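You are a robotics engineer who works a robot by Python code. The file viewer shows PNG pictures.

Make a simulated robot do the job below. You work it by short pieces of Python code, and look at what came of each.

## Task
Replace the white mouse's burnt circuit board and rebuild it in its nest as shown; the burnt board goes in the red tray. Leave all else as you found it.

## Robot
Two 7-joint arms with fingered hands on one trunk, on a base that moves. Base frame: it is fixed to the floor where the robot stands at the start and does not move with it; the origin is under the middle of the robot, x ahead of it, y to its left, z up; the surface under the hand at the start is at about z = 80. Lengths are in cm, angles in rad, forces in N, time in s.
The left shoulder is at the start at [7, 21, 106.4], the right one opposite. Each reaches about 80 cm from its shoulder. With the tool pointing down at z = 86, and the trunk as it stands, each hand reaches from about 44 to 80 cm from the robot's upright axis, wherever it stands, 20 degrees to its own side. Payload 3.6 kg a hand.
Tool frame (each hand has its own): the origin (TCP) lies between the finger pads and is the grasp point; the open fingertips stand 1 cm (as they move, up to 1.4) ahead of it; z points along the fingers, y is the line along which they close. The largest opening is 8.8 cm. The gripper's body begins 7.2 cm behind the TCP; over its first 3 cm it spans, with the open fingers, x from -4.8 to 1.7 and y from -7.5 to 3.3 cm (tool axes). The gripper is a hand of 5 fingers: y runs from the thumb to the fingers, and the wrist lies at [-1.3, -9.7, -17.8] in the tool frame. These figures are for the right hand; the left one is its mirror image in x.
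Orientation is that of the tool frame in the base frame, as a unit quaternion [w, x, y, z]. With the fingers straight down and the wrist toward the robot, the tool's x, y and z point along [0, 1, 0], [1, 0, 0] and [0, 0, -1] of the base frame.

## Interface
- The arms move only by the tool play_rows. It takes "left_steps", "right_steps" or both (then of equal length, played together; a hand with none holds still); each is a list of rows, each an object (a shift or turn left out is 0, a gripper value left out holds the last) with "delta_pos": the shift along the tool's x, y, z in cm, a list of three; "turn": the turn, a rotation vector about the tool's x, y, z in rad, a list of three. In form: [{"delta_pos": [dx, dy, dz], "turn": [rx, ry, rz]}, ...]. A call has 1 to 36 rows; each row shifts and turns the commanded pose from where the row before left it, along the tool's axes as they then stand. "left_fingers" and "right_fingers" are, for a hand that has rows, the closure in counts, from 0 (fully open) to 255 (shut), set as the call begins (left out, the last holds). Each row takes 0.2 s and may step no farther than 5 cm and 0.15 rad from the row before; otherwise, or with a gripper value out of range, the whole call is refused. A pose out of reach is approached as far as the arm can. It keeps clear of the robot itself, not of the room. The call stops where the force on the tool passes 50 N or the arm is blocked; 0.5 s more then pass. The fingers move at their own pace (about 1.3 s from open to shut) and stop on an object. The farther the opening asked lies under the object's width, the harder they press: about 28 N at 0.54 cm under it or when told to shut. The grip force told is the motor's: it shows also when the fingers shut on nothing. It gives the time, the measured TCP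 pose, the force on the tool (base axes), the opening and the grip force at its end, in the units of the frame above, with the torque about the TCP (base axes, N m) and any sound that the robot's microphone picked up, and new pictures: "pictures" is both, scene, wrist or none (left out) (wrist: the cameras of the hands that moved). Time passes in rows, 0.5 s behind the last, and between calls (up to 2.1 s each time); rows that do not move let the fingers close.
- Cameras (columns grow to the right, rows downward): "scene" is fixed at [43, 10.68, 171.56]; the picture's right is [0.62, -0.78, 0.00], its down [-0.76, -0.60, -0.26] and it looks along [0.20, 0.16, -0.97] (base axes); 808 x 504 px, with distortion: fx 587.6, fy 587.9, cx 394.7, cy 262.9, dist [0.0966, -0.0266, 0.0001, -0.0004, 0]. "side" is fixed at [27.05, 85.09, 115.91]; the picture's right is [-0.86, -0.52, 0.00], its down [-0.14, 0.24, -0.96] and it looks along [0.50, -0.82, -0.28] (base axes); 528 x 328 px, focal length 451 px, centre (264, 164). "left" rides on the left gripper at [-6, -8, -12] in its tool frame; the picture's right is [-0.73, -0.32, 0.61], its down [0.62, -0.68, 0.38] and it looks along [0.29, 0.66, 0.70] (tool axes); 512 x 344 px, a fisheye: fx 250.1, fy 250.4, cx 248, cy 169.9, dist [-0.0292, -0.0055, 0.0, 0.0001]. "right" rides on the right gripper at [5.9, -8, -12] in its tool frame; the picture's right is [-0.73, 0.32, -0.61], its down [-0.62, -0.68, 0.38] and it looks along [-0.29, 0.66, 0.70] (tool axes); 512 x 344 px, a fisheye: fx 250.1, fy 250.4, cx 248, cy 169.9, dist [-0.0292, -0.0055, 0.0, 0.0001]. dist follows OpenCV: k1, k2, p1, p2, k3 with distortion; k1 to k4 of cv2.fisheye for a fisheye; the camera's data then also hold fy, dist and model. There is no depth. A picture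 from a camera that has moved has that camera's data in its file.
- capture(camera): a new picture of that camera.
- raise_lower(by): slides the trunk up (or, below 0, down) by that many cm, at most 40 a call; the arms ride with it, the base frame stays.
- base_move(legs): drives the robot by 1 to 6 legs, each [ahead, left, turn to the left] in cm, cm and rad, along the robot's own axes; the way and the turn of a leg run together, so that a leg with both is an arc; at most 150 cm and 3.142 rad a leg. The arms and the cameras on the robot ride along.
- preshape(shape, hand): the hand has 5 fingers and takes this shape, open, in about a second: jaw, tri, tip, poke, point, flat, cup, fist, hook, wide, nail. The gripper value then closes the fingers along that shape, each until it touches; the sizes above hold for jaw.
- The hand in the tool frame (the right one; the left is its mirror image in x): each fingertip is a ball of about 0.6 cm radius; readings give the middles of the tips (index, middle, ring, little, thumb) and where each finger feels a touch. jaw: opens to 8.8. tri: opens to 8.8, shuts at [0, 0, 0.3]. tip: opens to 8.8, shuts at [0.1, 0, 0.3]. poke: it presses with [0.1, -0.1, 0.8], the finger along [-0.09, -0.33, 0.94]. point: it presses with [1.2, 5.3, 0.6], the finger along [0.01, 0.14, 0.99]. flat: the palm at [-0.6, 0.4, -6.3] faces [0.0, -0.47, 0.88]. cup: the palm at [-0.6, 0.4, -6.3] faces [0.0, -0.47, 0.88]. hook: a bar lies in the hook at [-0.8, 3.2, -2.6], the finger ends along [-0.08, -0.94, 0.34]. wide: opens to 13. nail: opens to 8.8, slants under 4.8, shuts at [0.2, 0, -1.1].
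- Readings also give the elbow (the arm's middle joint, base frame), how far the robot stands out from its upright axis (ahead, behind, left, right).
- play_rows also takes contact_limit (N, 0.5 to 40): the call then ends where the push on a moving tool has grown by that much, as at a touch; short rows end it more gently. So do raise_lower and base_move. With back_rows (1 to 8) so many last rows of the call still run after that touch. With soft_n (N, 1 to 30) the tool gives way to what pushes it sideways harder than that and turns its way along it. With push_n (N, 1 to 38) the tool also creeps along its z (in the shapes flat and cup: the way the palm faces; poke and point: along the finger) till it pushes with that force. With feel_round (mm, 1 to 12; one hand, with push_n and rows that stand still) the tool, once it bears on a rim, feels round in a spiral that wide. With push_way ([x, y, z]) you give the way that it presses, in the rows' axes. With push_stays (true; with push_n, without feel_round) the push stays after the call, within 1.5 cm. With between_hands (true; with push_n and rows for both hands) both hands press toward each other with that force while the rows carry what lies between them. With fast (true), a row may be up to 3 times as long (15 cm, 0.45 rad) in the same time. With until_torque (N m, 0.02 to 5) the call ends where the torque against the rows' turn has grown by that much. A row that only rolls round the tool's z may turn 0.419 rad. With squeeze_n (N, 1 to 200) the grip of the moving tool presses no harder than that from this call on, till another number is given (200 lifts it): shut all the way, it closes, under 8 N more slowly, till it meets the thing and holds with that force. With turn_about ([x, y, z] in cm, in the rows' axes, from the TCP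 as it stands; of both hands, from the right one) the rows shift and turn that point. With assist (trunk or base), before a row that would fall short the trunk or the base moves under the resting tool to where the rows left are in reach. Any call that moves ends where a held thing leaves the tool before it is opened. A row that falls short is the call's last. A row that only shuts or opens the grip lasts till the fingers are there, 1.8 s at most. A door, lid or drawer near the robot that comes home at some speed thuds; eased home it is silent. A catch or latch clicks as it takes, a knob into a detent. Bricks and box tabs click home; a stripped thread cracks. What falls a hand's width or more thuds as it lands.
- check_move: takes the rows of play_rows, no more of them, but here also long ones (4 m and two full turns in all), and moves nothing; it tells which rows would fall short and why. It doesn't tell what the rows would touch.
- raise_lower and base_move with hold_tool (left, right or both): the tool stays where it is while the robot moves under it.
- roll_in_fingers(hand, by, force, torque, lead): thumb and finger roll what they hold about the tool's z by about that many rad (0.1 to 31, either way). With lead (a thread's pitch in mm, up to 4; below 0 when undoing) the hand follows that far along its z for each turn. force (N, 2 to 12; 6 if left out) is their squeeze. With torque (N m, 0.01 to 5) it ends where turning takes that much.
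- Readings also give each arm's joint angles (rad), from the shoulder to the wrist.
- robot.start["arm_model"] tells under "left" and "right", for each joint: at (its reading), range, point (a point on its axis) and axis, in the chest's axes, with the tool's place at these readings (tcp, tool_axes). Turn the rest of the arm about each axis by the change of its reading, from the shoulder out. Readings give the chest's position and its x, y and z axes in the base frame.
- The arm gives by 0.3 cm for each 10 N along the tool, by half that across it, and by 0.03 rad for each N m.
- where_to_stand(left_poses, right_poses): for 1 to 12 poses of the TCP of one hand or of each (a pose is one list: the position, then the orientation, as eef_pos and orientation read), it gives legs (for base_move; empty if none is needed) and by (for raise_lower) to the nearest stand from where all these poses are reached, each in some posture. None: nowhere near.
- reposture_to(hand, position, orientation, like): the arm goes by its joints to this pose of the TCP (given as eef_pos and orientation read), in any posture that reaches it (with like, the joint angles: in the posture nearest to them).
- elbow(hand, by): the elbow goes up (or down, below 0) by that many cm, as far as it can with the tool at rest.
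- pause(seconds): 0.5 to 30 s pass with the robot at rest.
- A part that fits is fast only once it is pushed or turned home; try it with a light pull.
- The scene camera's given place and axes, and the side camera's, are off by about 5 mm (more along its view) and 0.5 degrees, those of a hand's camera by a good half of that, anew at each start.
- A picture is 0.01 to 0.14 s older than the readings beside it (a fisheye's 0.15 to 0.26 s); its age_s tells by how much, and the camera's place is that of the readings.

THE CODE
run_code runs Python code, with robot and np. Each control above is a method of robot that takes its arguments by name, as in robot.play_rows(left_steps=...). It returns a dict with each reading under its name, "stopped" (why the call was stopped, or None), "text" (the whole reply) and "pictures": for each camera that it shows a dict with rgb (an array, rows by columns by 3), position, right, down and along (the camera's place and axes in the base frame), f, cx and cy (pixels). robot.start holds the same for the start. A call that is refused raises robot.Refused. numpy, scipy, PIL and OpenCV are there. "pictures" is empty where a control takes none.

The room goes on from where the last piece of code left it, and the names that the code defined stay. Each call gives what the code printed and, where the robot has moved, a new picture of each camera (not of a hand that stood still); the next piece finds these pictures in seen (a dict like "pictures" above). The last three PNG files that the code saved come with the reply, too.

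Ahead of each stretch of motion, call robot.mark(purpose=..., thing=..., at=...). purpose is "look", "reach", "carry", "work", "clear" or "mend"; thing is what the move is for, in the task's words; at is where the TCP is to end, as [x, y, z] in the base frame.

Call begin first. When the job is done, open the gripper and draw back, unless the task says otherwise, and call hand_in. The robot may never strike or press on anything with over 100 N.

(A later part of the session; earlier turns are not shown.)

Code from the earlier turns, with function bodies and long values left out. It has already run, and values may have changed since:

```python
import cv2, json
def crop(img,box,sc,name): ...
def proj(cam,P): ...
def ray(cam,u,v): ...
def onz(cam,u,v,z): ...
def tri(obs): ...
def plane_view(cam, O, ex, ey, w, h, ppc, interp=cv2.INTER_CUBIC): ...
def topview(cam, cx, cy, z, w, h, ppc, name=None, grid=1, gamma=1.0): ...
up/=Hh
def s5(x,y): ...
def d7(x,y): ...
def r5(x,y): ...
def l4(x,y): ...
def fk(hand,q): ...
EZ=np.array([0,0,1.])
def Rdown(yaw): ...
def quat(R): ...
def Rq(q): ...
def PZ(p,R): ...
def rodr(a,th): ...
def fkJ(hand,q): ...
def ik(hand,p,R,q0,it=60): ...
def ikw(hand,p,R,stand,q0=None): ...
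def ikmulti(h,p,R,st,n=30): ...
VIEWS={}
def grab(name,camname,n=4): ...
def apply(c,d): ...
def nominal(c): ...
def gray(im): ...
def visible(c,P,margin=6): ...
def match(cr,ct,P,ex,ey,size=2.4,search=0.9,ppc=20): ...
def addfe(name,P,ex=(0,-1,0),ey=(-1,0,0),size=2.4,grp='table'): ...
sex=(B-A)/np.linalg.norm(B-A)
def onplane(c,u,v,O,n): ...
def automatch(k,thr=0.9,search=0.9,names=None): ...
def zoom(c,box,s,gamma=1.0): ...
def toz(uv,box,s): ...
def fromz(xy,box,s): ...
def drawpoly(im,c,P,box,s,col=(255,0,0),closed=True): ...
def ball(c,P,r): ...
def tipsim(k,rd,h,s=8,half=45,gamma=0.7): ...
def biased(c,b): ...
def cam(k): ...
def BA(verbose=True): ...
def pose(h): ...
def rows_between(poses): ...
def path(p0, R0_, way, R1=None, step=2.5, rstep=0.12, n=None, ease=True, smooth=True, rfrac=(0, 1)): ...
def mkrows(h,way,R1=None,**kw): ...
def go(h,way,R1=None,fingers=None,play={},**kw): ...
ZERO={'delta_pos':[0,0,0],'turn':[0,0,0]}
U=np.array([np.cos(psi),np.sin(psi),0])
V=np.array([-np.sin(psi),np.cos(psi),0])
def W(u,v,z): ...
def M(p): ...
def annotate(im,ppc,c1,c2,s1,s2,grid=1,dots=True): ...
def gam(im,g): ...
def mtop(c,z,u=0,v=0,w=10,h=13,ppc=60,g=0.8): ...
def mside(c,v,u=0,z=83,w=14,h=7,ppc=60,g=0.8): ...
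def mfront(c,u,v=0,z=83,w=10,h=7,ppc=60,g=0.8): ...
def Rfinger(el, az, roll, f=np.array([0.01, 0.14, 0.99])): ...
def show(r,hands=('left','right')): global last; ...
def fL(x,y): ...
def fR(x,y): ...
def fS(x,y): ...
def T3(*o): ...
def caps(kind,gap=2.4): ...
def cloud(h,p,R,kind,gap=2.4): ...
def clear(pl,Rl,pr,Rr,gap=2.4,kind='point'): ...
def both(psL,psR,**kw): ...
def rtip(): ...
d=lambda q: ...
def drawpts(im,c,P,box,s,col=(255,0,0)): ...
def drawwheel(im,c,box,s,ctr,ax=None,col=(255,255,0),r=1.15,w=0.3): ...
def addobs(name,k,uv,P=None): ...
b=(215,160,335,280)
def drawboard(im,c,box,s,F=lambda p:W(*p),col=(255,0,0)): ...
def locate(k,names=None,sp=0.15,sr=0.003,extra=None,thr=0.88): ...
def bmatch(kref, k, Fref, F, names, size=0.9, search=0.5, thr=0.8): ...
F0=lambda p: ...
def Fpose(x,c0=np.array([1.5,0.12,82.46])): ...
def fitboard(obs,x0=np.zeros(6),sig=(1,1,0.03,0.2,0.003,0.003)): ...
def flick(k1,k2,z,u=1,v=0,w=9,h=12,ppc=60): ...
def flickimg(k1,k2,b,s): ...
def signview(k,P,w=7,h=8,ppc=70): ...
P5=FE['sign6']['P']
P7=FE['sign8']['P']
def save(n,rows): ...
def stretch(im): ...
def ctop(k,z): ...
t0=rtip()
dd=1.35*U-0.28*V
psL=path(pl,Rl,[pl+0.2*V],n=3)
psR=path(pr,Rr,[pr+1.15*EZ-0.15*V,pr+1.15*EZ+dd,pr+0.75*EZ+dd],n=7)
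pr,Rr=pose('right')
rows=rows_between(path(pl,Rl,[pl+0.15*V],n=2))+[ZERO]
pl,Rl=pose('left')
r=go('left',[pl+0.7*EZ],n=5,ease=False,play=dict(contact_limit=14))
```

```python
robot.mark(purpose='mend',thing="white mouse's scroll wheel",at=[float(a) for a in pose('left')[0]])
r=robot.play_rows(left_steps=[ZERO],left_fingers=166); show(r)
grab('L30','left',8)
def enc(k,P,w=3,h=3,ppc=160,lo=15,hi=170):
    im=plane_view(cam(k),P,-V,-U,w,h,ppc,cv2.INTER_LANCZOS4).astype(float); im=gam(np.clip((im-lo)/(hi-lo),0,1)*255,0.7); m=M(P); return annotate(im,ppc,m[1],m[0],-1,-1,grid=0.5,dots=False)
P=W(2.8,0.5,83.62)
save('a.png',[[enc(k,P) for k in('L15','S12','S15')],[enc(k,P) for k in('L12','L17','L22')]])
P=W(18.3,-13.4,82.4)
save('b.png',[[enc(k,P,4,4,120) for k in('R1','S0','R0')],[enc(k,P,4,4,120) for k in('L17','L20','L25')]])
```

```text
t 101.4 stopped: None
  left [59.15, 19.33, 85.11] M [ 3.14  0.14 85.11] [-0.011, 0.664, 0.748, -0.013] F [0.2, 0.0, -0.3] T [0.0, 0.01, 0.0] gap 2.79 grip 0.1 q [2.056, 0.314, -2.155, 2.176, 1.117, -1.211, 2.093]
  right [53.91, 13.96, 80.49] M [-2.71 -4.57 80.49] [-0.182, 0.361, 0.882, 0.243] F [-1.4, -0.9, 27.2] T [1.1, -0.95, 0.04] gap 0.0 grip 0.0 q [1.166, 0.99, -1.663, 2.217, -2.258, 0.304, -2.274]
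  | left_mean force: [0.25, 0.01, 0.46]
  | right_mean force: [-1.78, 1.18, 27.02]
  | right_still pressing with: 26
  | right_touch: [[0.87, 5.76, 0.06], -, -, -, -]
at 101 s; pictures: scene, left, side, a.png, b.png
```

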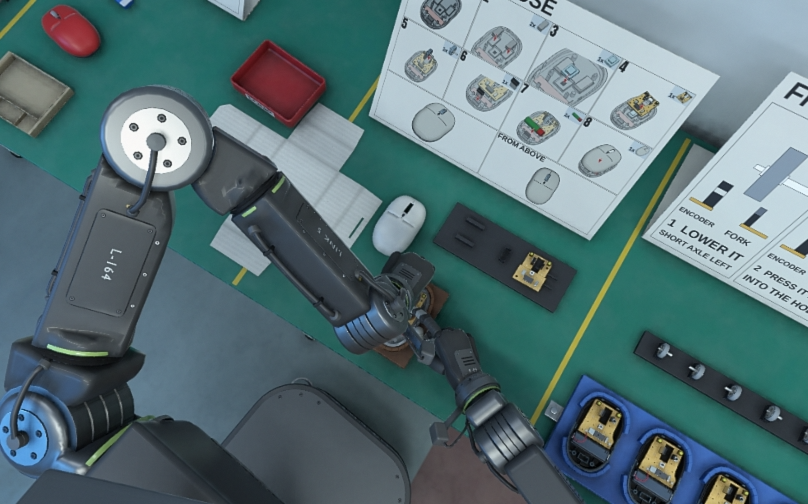

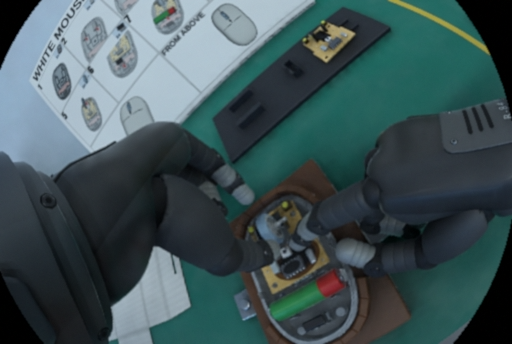

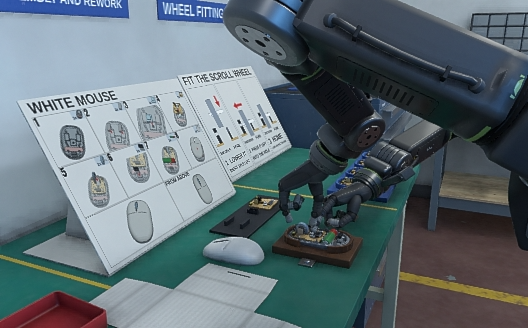

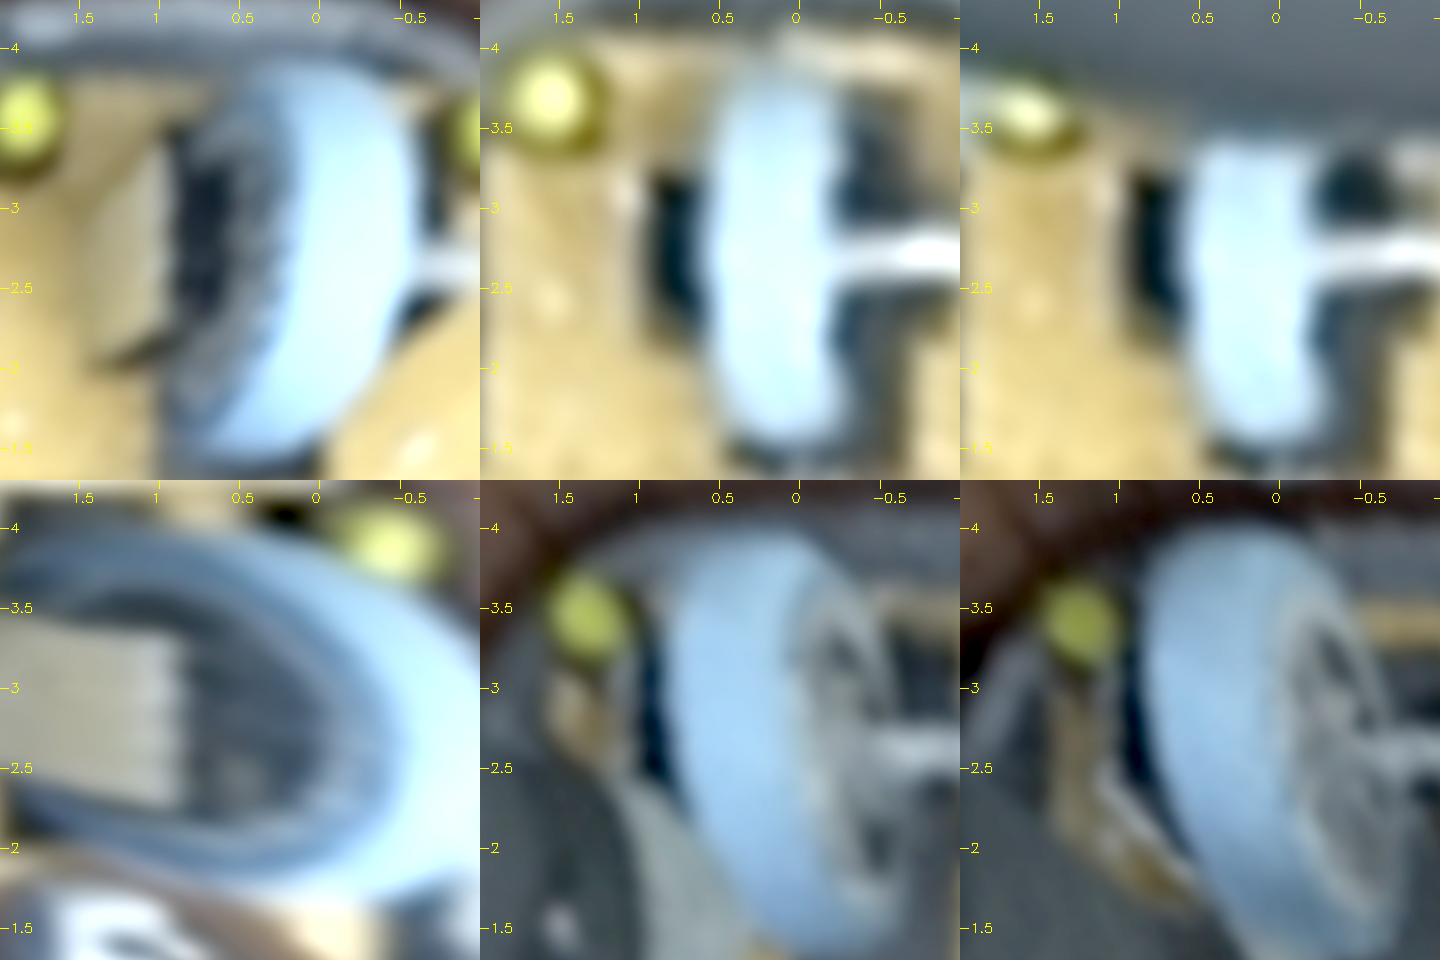

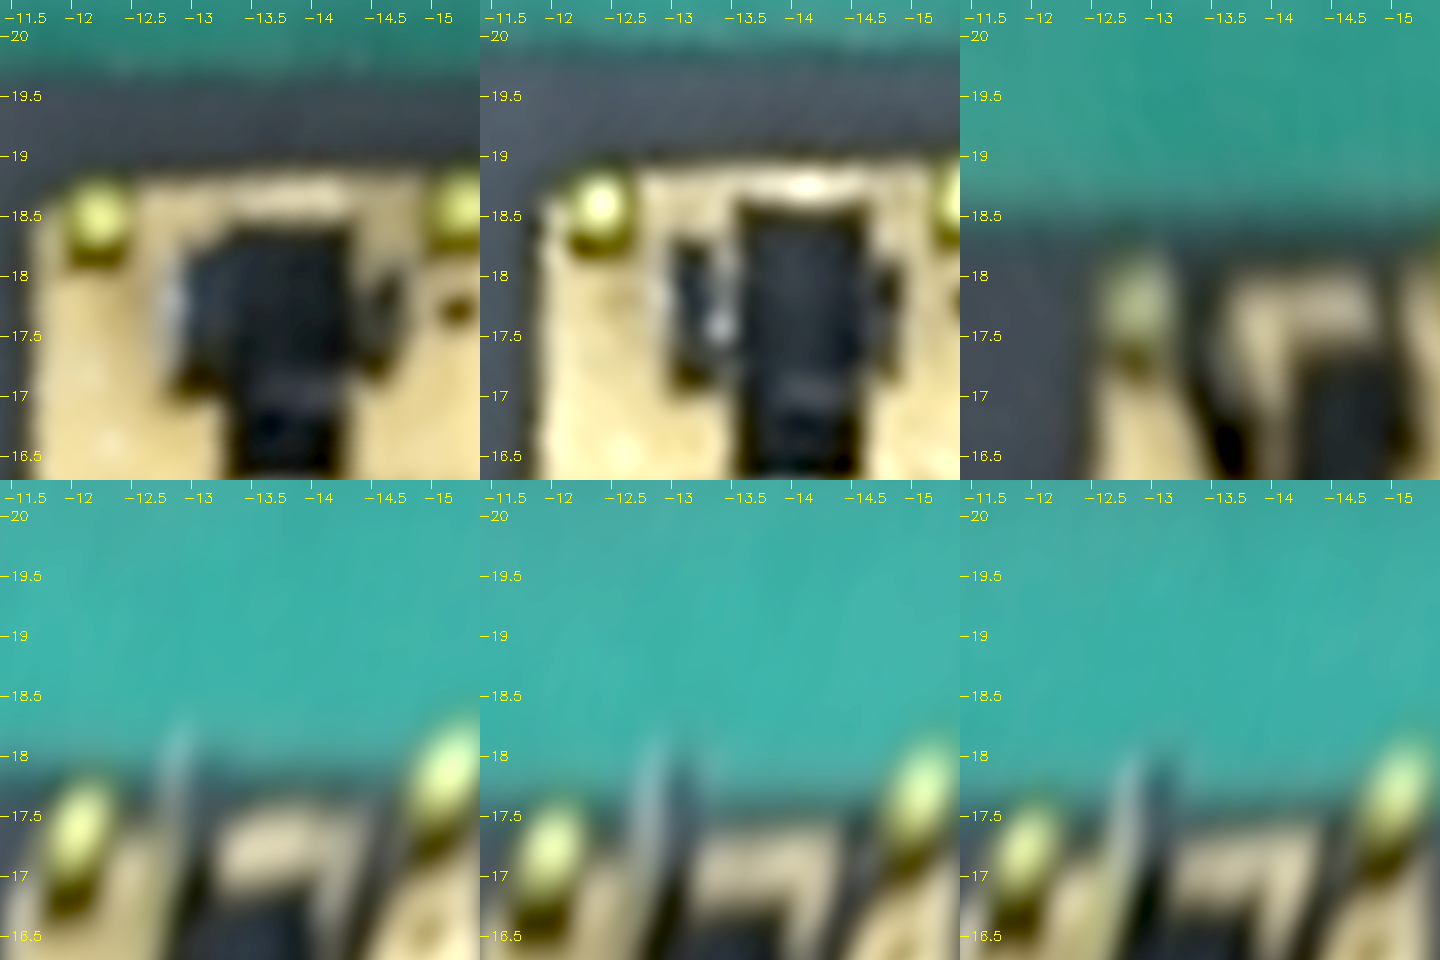

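```python
def signview(k,P,w=7,h=8,ppc=100): 
    im=plane_view(cam(k),P,sex,-up,w,h,ppc,cv2.INTER_LANCZOS4); return annotate(np.clip((im.astype(float)-50)*1.5,0,255).astype(np.uint8),ppc,0,0,1,-1,dots=True)
save('a.png',[[signview('S0',P5),signview('S0',P7-up*0.1)]])
I5=P5+sex*4.0+up*4.9
save('b.png',[[signview(k,I5,4,3,130) for k in('S0','L20','L30')],[signview(k,I5,4,3,130) for k in('D0','R5','L25')]])
```

```text
at 101 s; pictures: a.png, b.png
```

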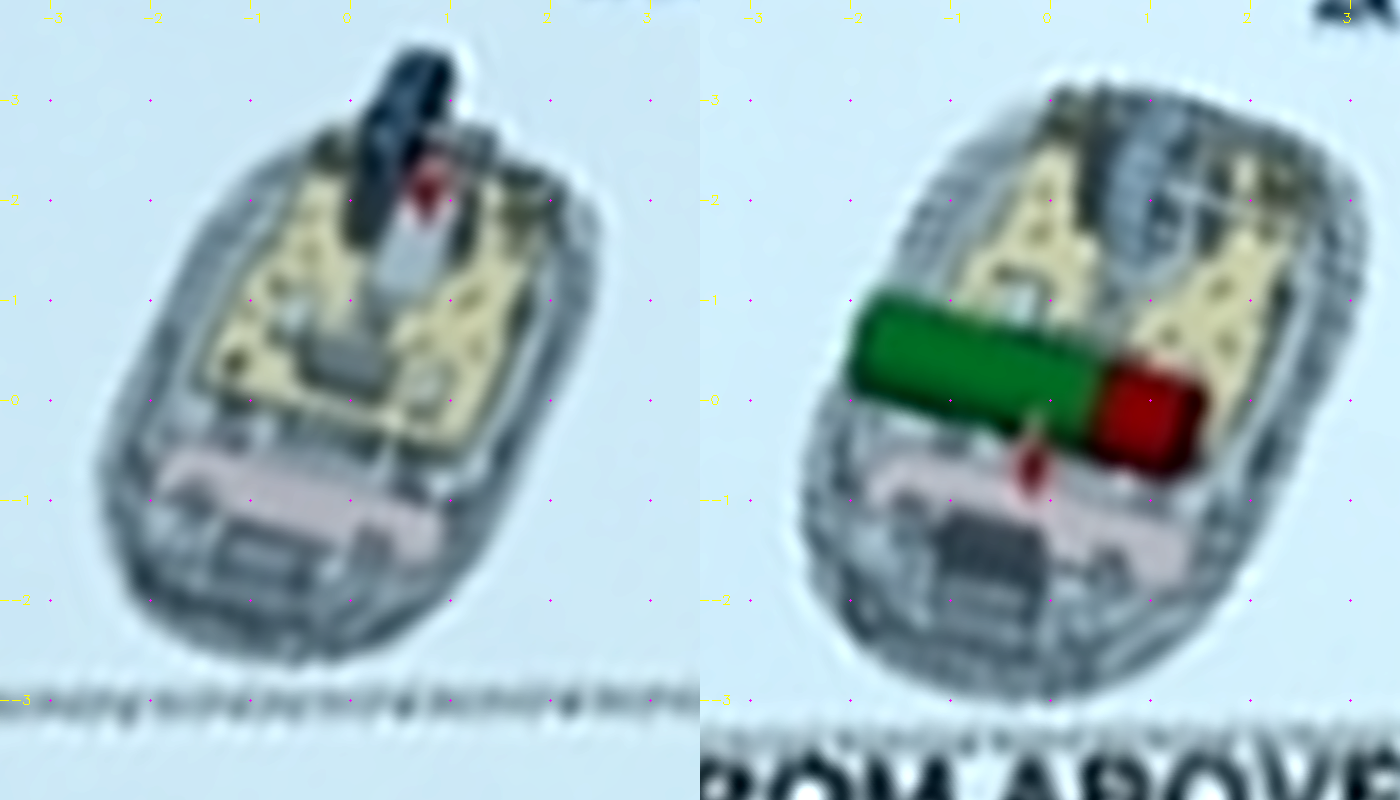

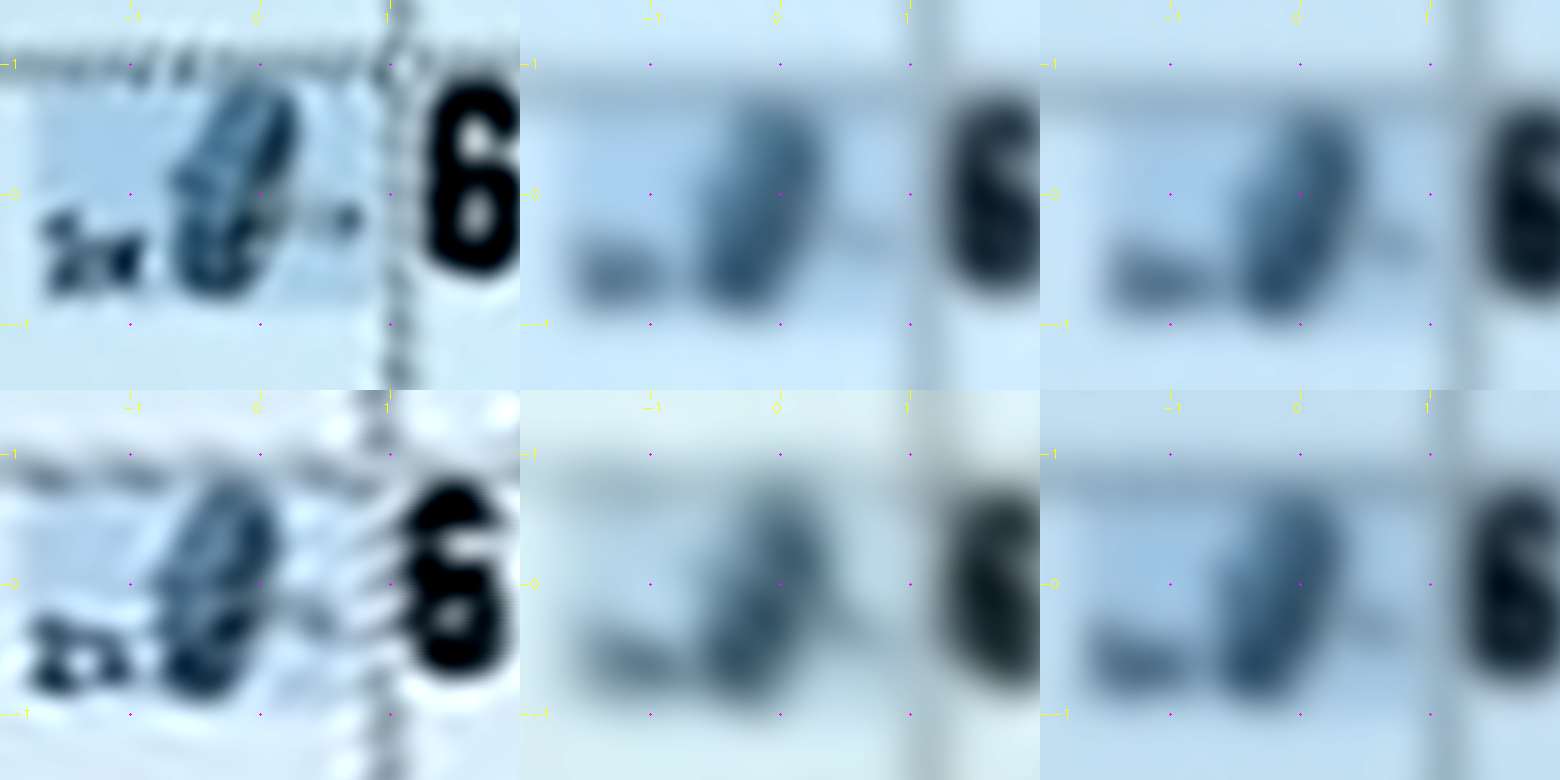

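```python
c=locate('L30'); x=fitboard({'L30':bmatch('L17','L30',F0,F0,['bR','bL','pFR','pRL','dpi'])})
print('right tip',M(onz(cam('L30'),*fromz((585,570),b,7),83.08)).round(2))
pl,Rl=pose('left'); pr,Rr=pose('right')
dd=-1.25*U+0.0*V
robot.mark(purpose='work',thing='burnt board (hold it down)',at=[float(a) for a in pr+dd+0.5*EZ])
r=go('right',[pr+2.2*EZ-0.2*V,pr+2.2*EZ+dd,pr+1.95*EZ+dd],n=7); print(M(rtip()),r['right_fingertips'][0])
pr,Rr=pose('right')
r=robot.play_rows(right_steps=[ZERO]*10,push_n=20,push_way=[float(a) for a in Rr.T@-EZ],push_stays=True); show(r); print(M(rtip()),r['right_fingertips'][0])
grab('L31','left');c=locate('L31'); x=fitboard({'L31':bmatch('L17','L31',F0,F0,['bR','bL','pFR','pRL','dpi'])}); wc=Fpose(x)((2.8,0.14,83.16))
print('wheel in tool',c['Rt'].T@(wc-c['tcp']),last['left_fingertips'])
save('a.png',[zoom(VIEWS['L31'],b,7,0.7)])
```

```text
L30 18 med 0.14 corr [-0.111 -0.05   0.015  0.001 -0.001  0.003] sd [0.02 0.03 0.03] tcp M [ 3.02  0.1  85.12]
board [-0.001 -0.009  0.003  0.004  0.    -0.   ] sd [0.016 0.015 0.027 0.005 0.003 0.003] res 0.29 {'L30': ['bR', 'bL', 'pFR', 'pRL', 'dpi']}
right tip [ 0.98 -1.15 83.08]
t 103.4 stopped: None
  right [53.02, 13.47, 81.53] M [-3.65 -4.95 81.53] [-0.186, 0.375, 0.88, 0.225] F [7.2, -2.1, 8.1] T [0.3, -0.19, -0.37] gap 8.06 grip 0.0 q [1.183, 1.018, -1.635, 2.286, -2.258, 0.391, -2.22]
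  | right_touch: [[0.41, 5.06, 0.63], -, -, -, -]
[-1.20705184e-02 -1.42968386e+00  8.36843756e+01] [0.51, 4.76, 0.26]
t 106.1 stopped: None
  left [59.2, 19.27, 85.07] M [3.180e+00 7.000e-02 8.507e+01] [-0.012, 0.664, 0.748, -0.012] F [0.1, 0.0, -0.6] T [0.01, 0.01, 0.0] gap 2.79 grip 0.0 q [2.058, 0.318, -2.157, 2.183, 1.114, -1.213, 2.098]
  right [53.05, 13.1, 80.63] M [-3.66 -5.32 80.63] [-0.185, 0.379, 0.875, 0.238] F [5.7, -14.0, 17.1] T [0.99, -0.44, -0.75] gap 0.0 grip 0.1 q [1.122, 1.026, -1.616, 2.269, -2.318, 0.356, -2.204]
  | left_mean force: [0.1, 0.13, -0.07]
  | right_mean force: [6.8, -11.03, 13.24]
  | right_still pressing with: 20
  | right_touch: [[1.39, 5.58, 0.19], -, -, -, -]
[ 8.08505394e-03 -1.90584728e+00  8.29003116e+01] [1.22, 5.41, -0.08]
L31 18 med 0.13 corr [-0.086 -0.12  -0.004 -0.    -0.001  0.003] sd [0.02 0.03 0.03] tcp M [ 3.080e+00 -4.000e-02  8.507e+01]
board [-0.079  0.115  0.007 -0.005  0.    -0.   ] sd [0.015 0.015 0.027 0.005 0.003 0.003] res 0.26 {'L31': ['bR', 'bL', 'pFR', 'pRL', 'dpi']}
wheel in tool [ 0.28460966 -0.29643944  1.90927211] [[-0.03, 2.09, 0.39], [0.79, -0.3, -3.91], [2.08, -0.6, -4.77], [3.12, -0.7, -5.23], [-0.08, -2.16, 0.25]]
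at 106 s; pictures: scene, right, side, a.png
```

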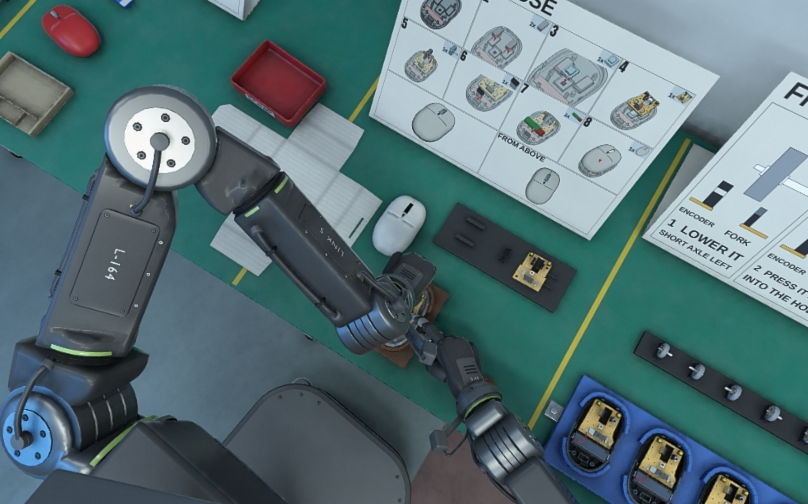

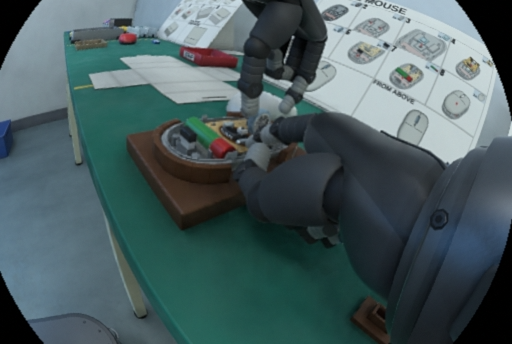

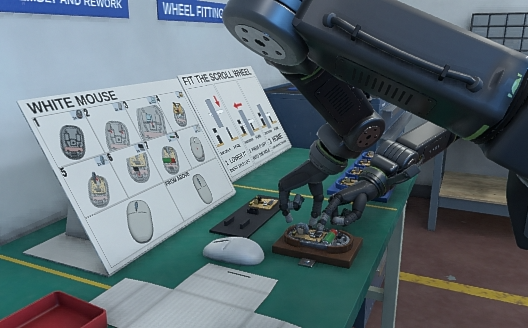

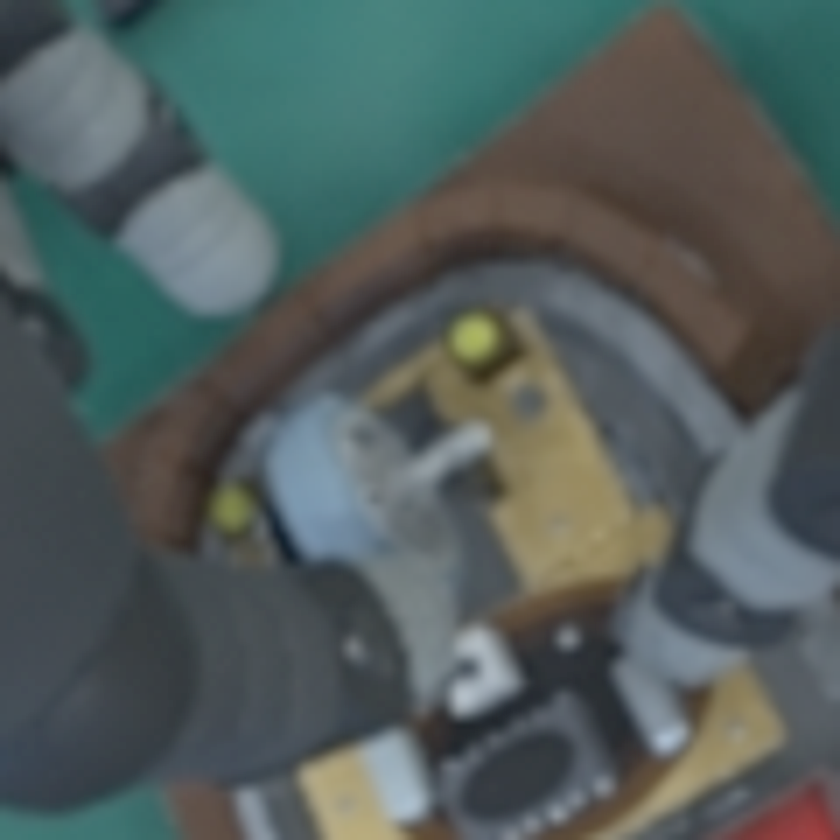

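```python
pr,Rr=pose('right')
robot.mark(purpose='mend',thing='burnt board (hold it down)',at=[float(a) for a in pr+1.2*V+0.4*EZ])
r=go('right',[pr+2.1*EZ-0.4*V,pr+2.1*EZ+0.5*V-0.1*U],n=5); print(M(rtip()),r['right_fingertips'][0])
pr,Rr=pose('right'); dR=(W(-0.3,-0.62,83.9)-rtip())
print(dR)
rows=rows_between(path(pr,Rr,[pr+dR*[1,1,0]],n=1))+[ZERO]*9
r=robot.play_rows(right_steps=rows,push_n=18,push_way=[float(a) for a in Rr.T@-EZ],push_stays=True); show(r); print(M(rtip()),r['right_fingertips'][0])
grab('L31','left');c=locate('L31'); x=fitboard({'L31':bmatch('L17','L31',F0,F0,['bR','bL','pFR','pRL','dpi'])}); wc=Fpose(x)((2.8,0.14,83.16))
print('wheel in tool',c['Rt'].T@(wc-c['tcp']),last['left_fingertips'])
save('a.png',[zoom(VIEWS['L31'],(215,160,345,300),7,0.7)])
```

```text
t 107.9 stopped: None
  right [52.7, 14.23, 81.89] M [-3.88 -4.16 81.89] [-0.19, 0.376, 0.88, 0.218] F [2.5, -0.6, 1.2] T [0.08, 0.0, -0.08] gap 8.03 grip 0.0 q [1.176, 0.998, -1.614, 2.3, -2.267, 0.433, -2.192]
  | right_touch: [[1.32, 3.6, 0.58], -, -, -, -]
[-0.22080307 -0.61092011 83.96407665] [1.34, 3.87, 0.27]
[-0.07754042 -0.01849544 -0.06407665]
t 110.6 stopped: None
  left [58.89, 19.39, 84.98] M [ 2.89  0.23 84.98] [-0.011, 0.664, 0.748, -0.012] F [0.2, 0.2, 0.7] T [0.0, 0.03, -0.01] gap 2.79 grip 0.1 q [2.056, 0.316, -2.157, 2.178, 1.115, -1.211, 2.094]
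  right [52.09, 14.22, 80.5] M [-4.48 -4.09 80.5 ] [-0.185, 0.361, 0.883, 0.236] F [-12.5, -7.8, 17.4] T [0.9, -0.87, 0.35] gap 0.02 grip 0.1 q [1.119, 1.0, -1.625, 2.274, -2.32, 0.358, -2.225]
  | left_mean force: [0.07, 0.08, 0.0]
  | right_mean force: [-7.87, -5.72, 11.25]
  | right_still pressing with: 18
  | right_touch: [[1.29, 5.75, 0.14], -, -, -, -]
[-0.96801094 -0.53494001 82.7998449 ] [1.49, 5.35, -0.07]
L31 18 med 0.16 corr [ 0.073 -0.193  0.148  0.    -0.001  0.003] sd [0.02 0.03 0.03] tcp M [2.940e+00 3.000e-02 8.513e+01]
board [ 0.     0.071 -0.008  0.004 -0.     0.   ] sd [0.017 0.017 0.027 0.005 0.003 0.003] res 0.18 {'L31': ['bR', 'bL', 'pRL', 'dpi']}
wheel in tool [ 0.18993894 -0.07418526  1.97962716] [[-0.03, 2.09, 0.39], [0.79, -0.3, -3.91], [2.08, -0.6, -4.77], [2.98, -0.7, -5.15], [-0.08, -2.16, 0.25]]
at 111 s; pictures: scene, right, side, a.png
```

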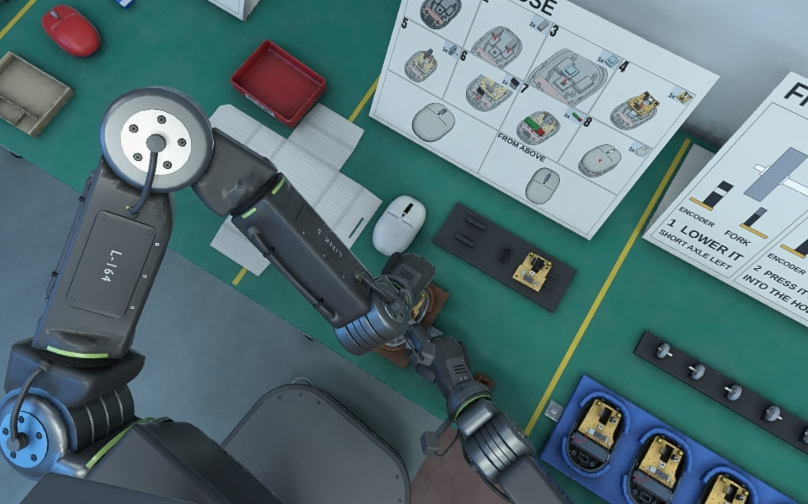

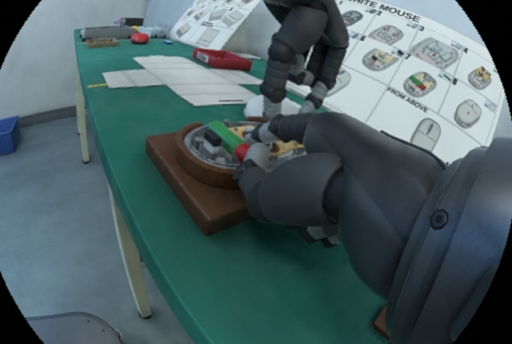

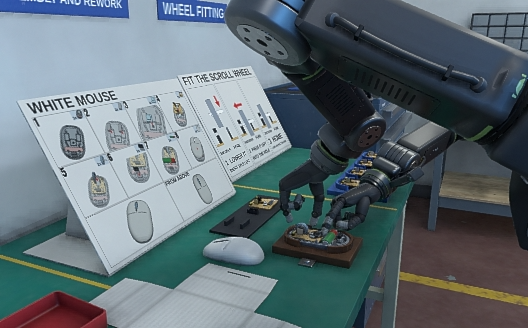

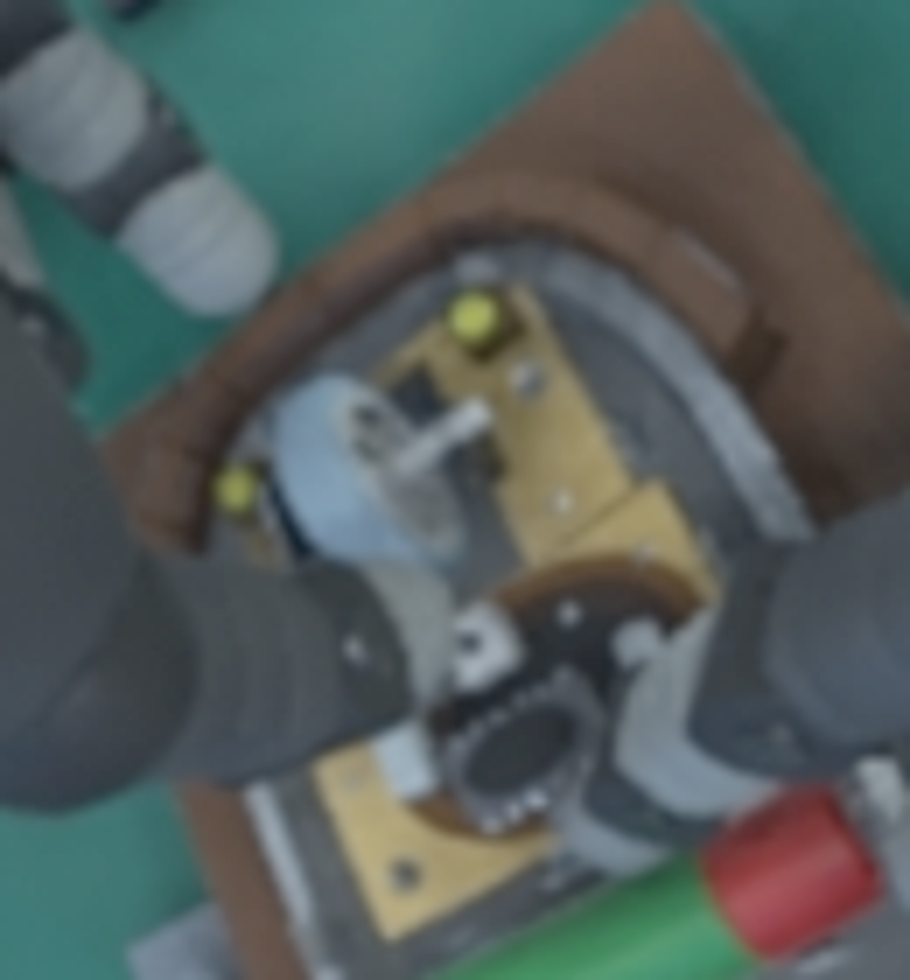

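```python
pl,Rl=pose('left')
dL=(wc-c['Rt']@np.array([-0.33,-0.15,0.74]))-c['tcp']; print(M(pl+dL)-M(pl))
robot.mark(purpose='reach',thing="white mouse's scroll wheel",at=[float(a) for a in pl+dL])
r=go('left',[pl+dL*[1,1,0.2],pl+dL],n=5,smooth=False,play=dict(contact_limit=3)); print(r['left_fingertips'])
grab('L32','left');c=locate('L32'); x=fitboard({'L32':bmatch('L17','L32',F0,F0,['bR','bL','pFR','pRL'])}); wc=Fpose(x)((2.8,0.14,83.16))
print('wheel in tool',c['Rt'].T@(wc-c['tcp']))
```

```text
[ 0.03547073  0.52113447 -1.24093536]
t 112.3 stopped: stopped in row 5 (left hand): the force on the tool changed by as much as was asked; the commanded pose now lies on the row's line, as far along as the tool got
  left [58.69, 19.96, 83.83] M [ 2.76  0.82 83.83] [-0.011, 0.664, 0.748, -0.012] F [0.0, -0.5, 0.7] T [0.01, 0.01, 0.06] gap 2.8 grip 0.0 q [2.028, 0.326, -2.178, 2.19, 1.068, -1.213, 2.117]
  | left_touch: [-, -, -, -, [-0.29, -2.52, 0.98]]
  | right_still pressing with: 18
  | right_touch: [[1.07, 6.06, 0.07], -, -, -, -]
  | stopped in row 5 (left hand): the force on the tool changed by as much as was asked; the commanded pose now lies on the row's line, as far along as the tool got
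[[-0.03, 2.09, 0.39], [0.79, -0.3, -3.91], [2.08, -0.6, -4.77], [2.98, -0.7, -5.15], [-0.08, -2.16, 0.25]]
L32 15 med 0.10 corr [ 0.023 -0.148  0.049  0.     0.     0.004] sd [0.02 0.03 0.03] tcp M [ 2.76  0.67 83.88]
board [ 0.035  0.053 -0.019  0.008  0.     0.001] sd [0.019 0.018 0.027 0.005 0.003 0.003] res 0.54 {'L32': ['bR', 'bL', 'pRL']}
wheel in tool [-0.46392165  0.09627082  0.73624939]
at 112 s; pictures: scene, left, side
```

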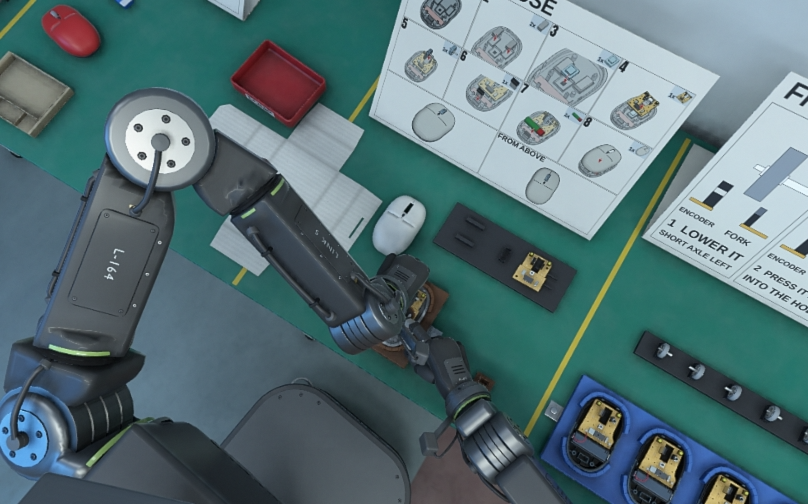

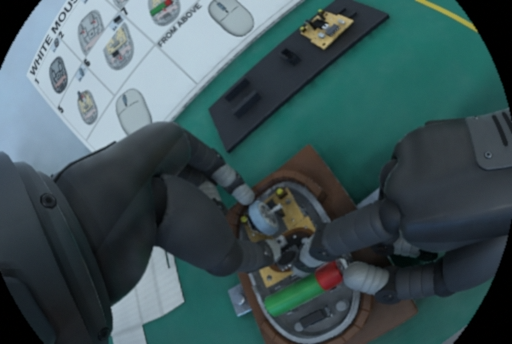

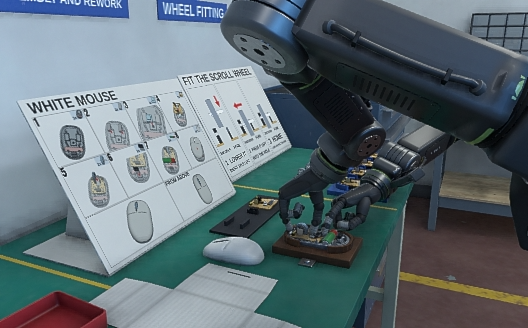

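```python
pl,Rl=pose('left')
r=go('left',[pl+0.24*U-0.12*V+0.1*EZ],n=2)
r=robot.play_rows(left_steps=[ZERO]*3,left_fingers=255,squeeze_n=20); show(r,('left',)); print(r['left_fingertips'])
grab('Lwh','left'); c=locate('Lwh')
xw=fitboard({'Lwh':bmatch('L17','Lwh',F0,F0,['bR','bL','pFR','pRL'])})
WH_TOOL=c['Rt'].T@(Fpose(xw)((2.8,0.14,83.16))-c['tcp']);print('wheel in tool',WH_TOOL)
tt=np.array(r['left_fingertips']); ok=(tt[0,1]-tt[4,1]>2.55) and abs(tt[0,0]-tt[4,0])<0.6
print(ok)
if ok:
    pl,Rl=pose('left')
    robot.mark(purpose='work',thing="white mouse's scroll wheel",at=[float(a) for a in pl-0.5*V])
    r=go('left',[pl-0.9*V-0.1*EZ],n=9,ease=False,play=dict(contact_limit=15)); show(r); print(r['left_fingertips'])
grab('L33','left');grab('D33','side')
save('a.png',[[zoom(VIEWS['Lwh'],b,6,0.7),zoom(VIEWS['L33'],b,6,0.7)],zoom(VIEWS['D33'],(275,200,355,255),9,0.7)])
```

```text
t 114.2 stopped: None
  left [59.05, 19.8, 83.88] M [ 3.1   0.61 83.88] [-0.011, 0.664, 0.748, -0.012] F [0.0, -0.4, 0.0] T [-0.02, -0.01, -0.01] gap 2.8 grip 0.0 q [2.026, 0.325, -2.176, 2.178, 1.072, -1.21, 2.107]
  | right_still pressing with: 18
  | right_touch: [[0.96, 5.86, 0.05], -, -, -, -]
t 116.3 stopped: None
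  left [58.92, 20.14, 83.97] M [ 3.01  0.97 83.97] [-0.012, 0.662, 0.749, -0.012] F [-2.8, 7.4, -0.1] T [0.0, 0.0, 0.07] gap 0.94 grip 20.1 q [2.026, 0.326, -2.18, 2.182, 1.072, -1.211, 2.107]
  | left_mean force: [-1.29, 3.43, 0.07]
  | left_touch: [[-0.35, 0.31, 0.09], -, -, -, [-0.15, -0.8, 0.16]]
  | right_mean force: [-12.92, -2.52, 19.41]
  | right_still pressing with: 18
  | right_touch: [[0.87, 5.72, 0.23], -, -, -, -]
[[-0.17, 0.36, 0.09], [0.73, -0.28, -4.79], [2.04, -0.44, -5.23], [2.97, -0.66, -5.8], [-0.15, -1.13, 0.16]]
Lwh 15 med 0.12 corr [ 0.047 -0.064 -0.099 -0.    -0.002  0.002] sd [0.02 0.03 0.03] tcp M [ 3.05  0.9  83.87]
board [ 0.008  0.015 -0.005  0.006 -0.     0.   ] sd [0.018 0.015 0.027 0.005 0.003 0.003] res 0.4 {'Lwh': ['bR', 'pFR', 'pRL']}
wheel in tool [-0.73499983 -0.21916085  0.72228773]
False
at 116 s; pictures: scene, right, left, side, a.png
```

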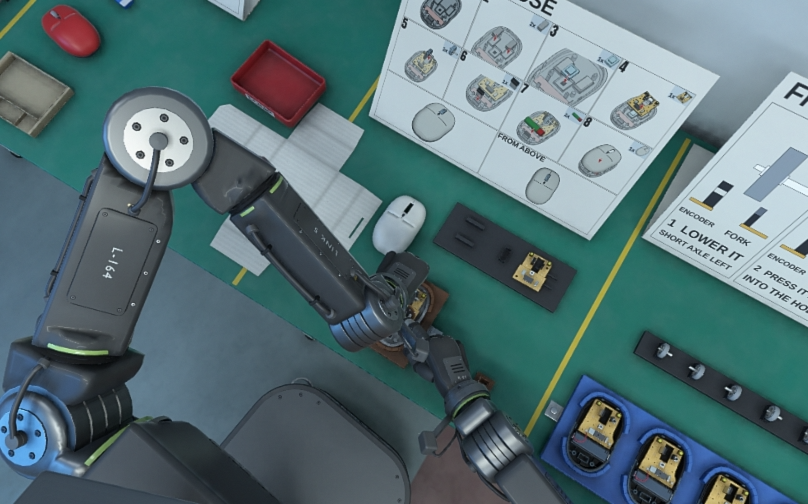

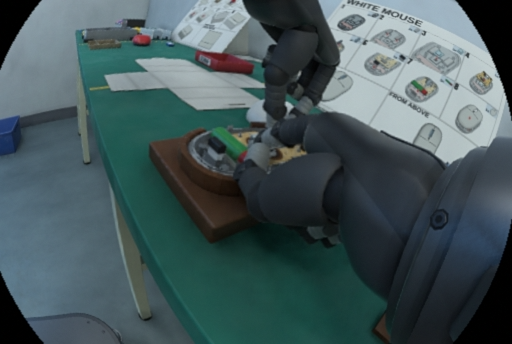

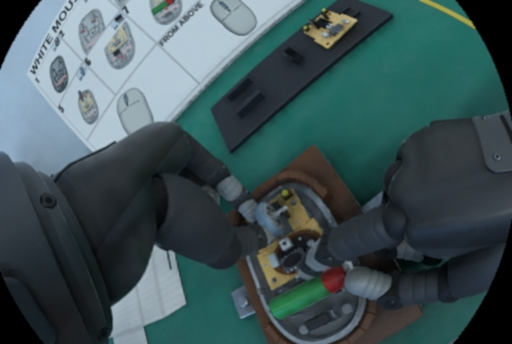

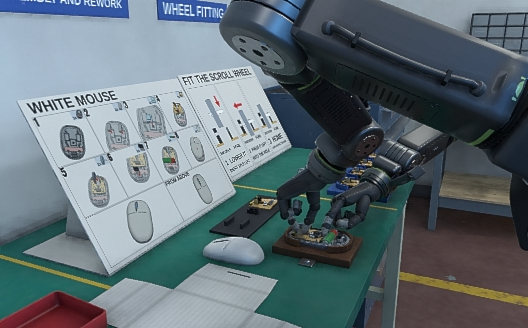

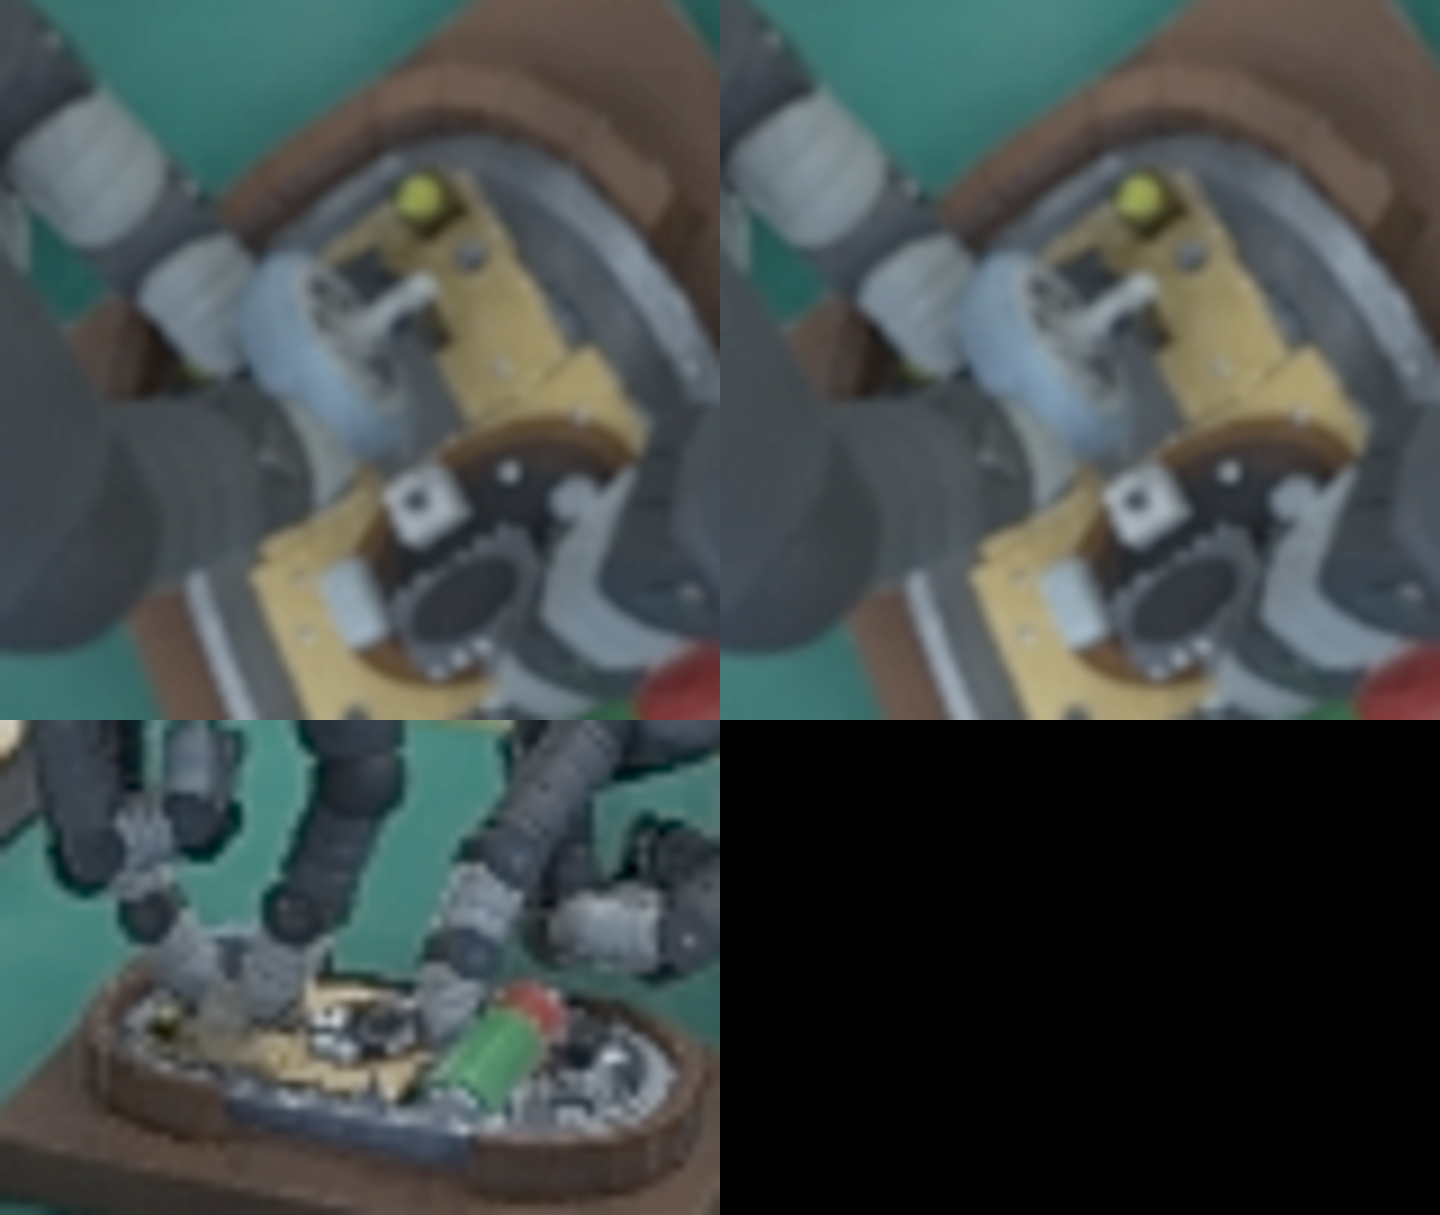

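```python
cL=grab('L34','left'); cR=grab('R34','right'); cD=grab('D34','side'); cS=grab('S34','scene')
save('a.png',[[zoom(cL,(0,0,512,344),2,0.8)],[zoom(cR,(0,0,512,344),2,0.8)]])
save('b.png',[[zoom(cL,(195,140,355,300),6,0.7),zoom(cD,(275,200,355,255),10,0.8)]])
save('c.png',[[zoom(cS,(0,0,808,504),2,0.9)]])
```

```text
at 116 s; pictures: a.png, b.png, c.png
```

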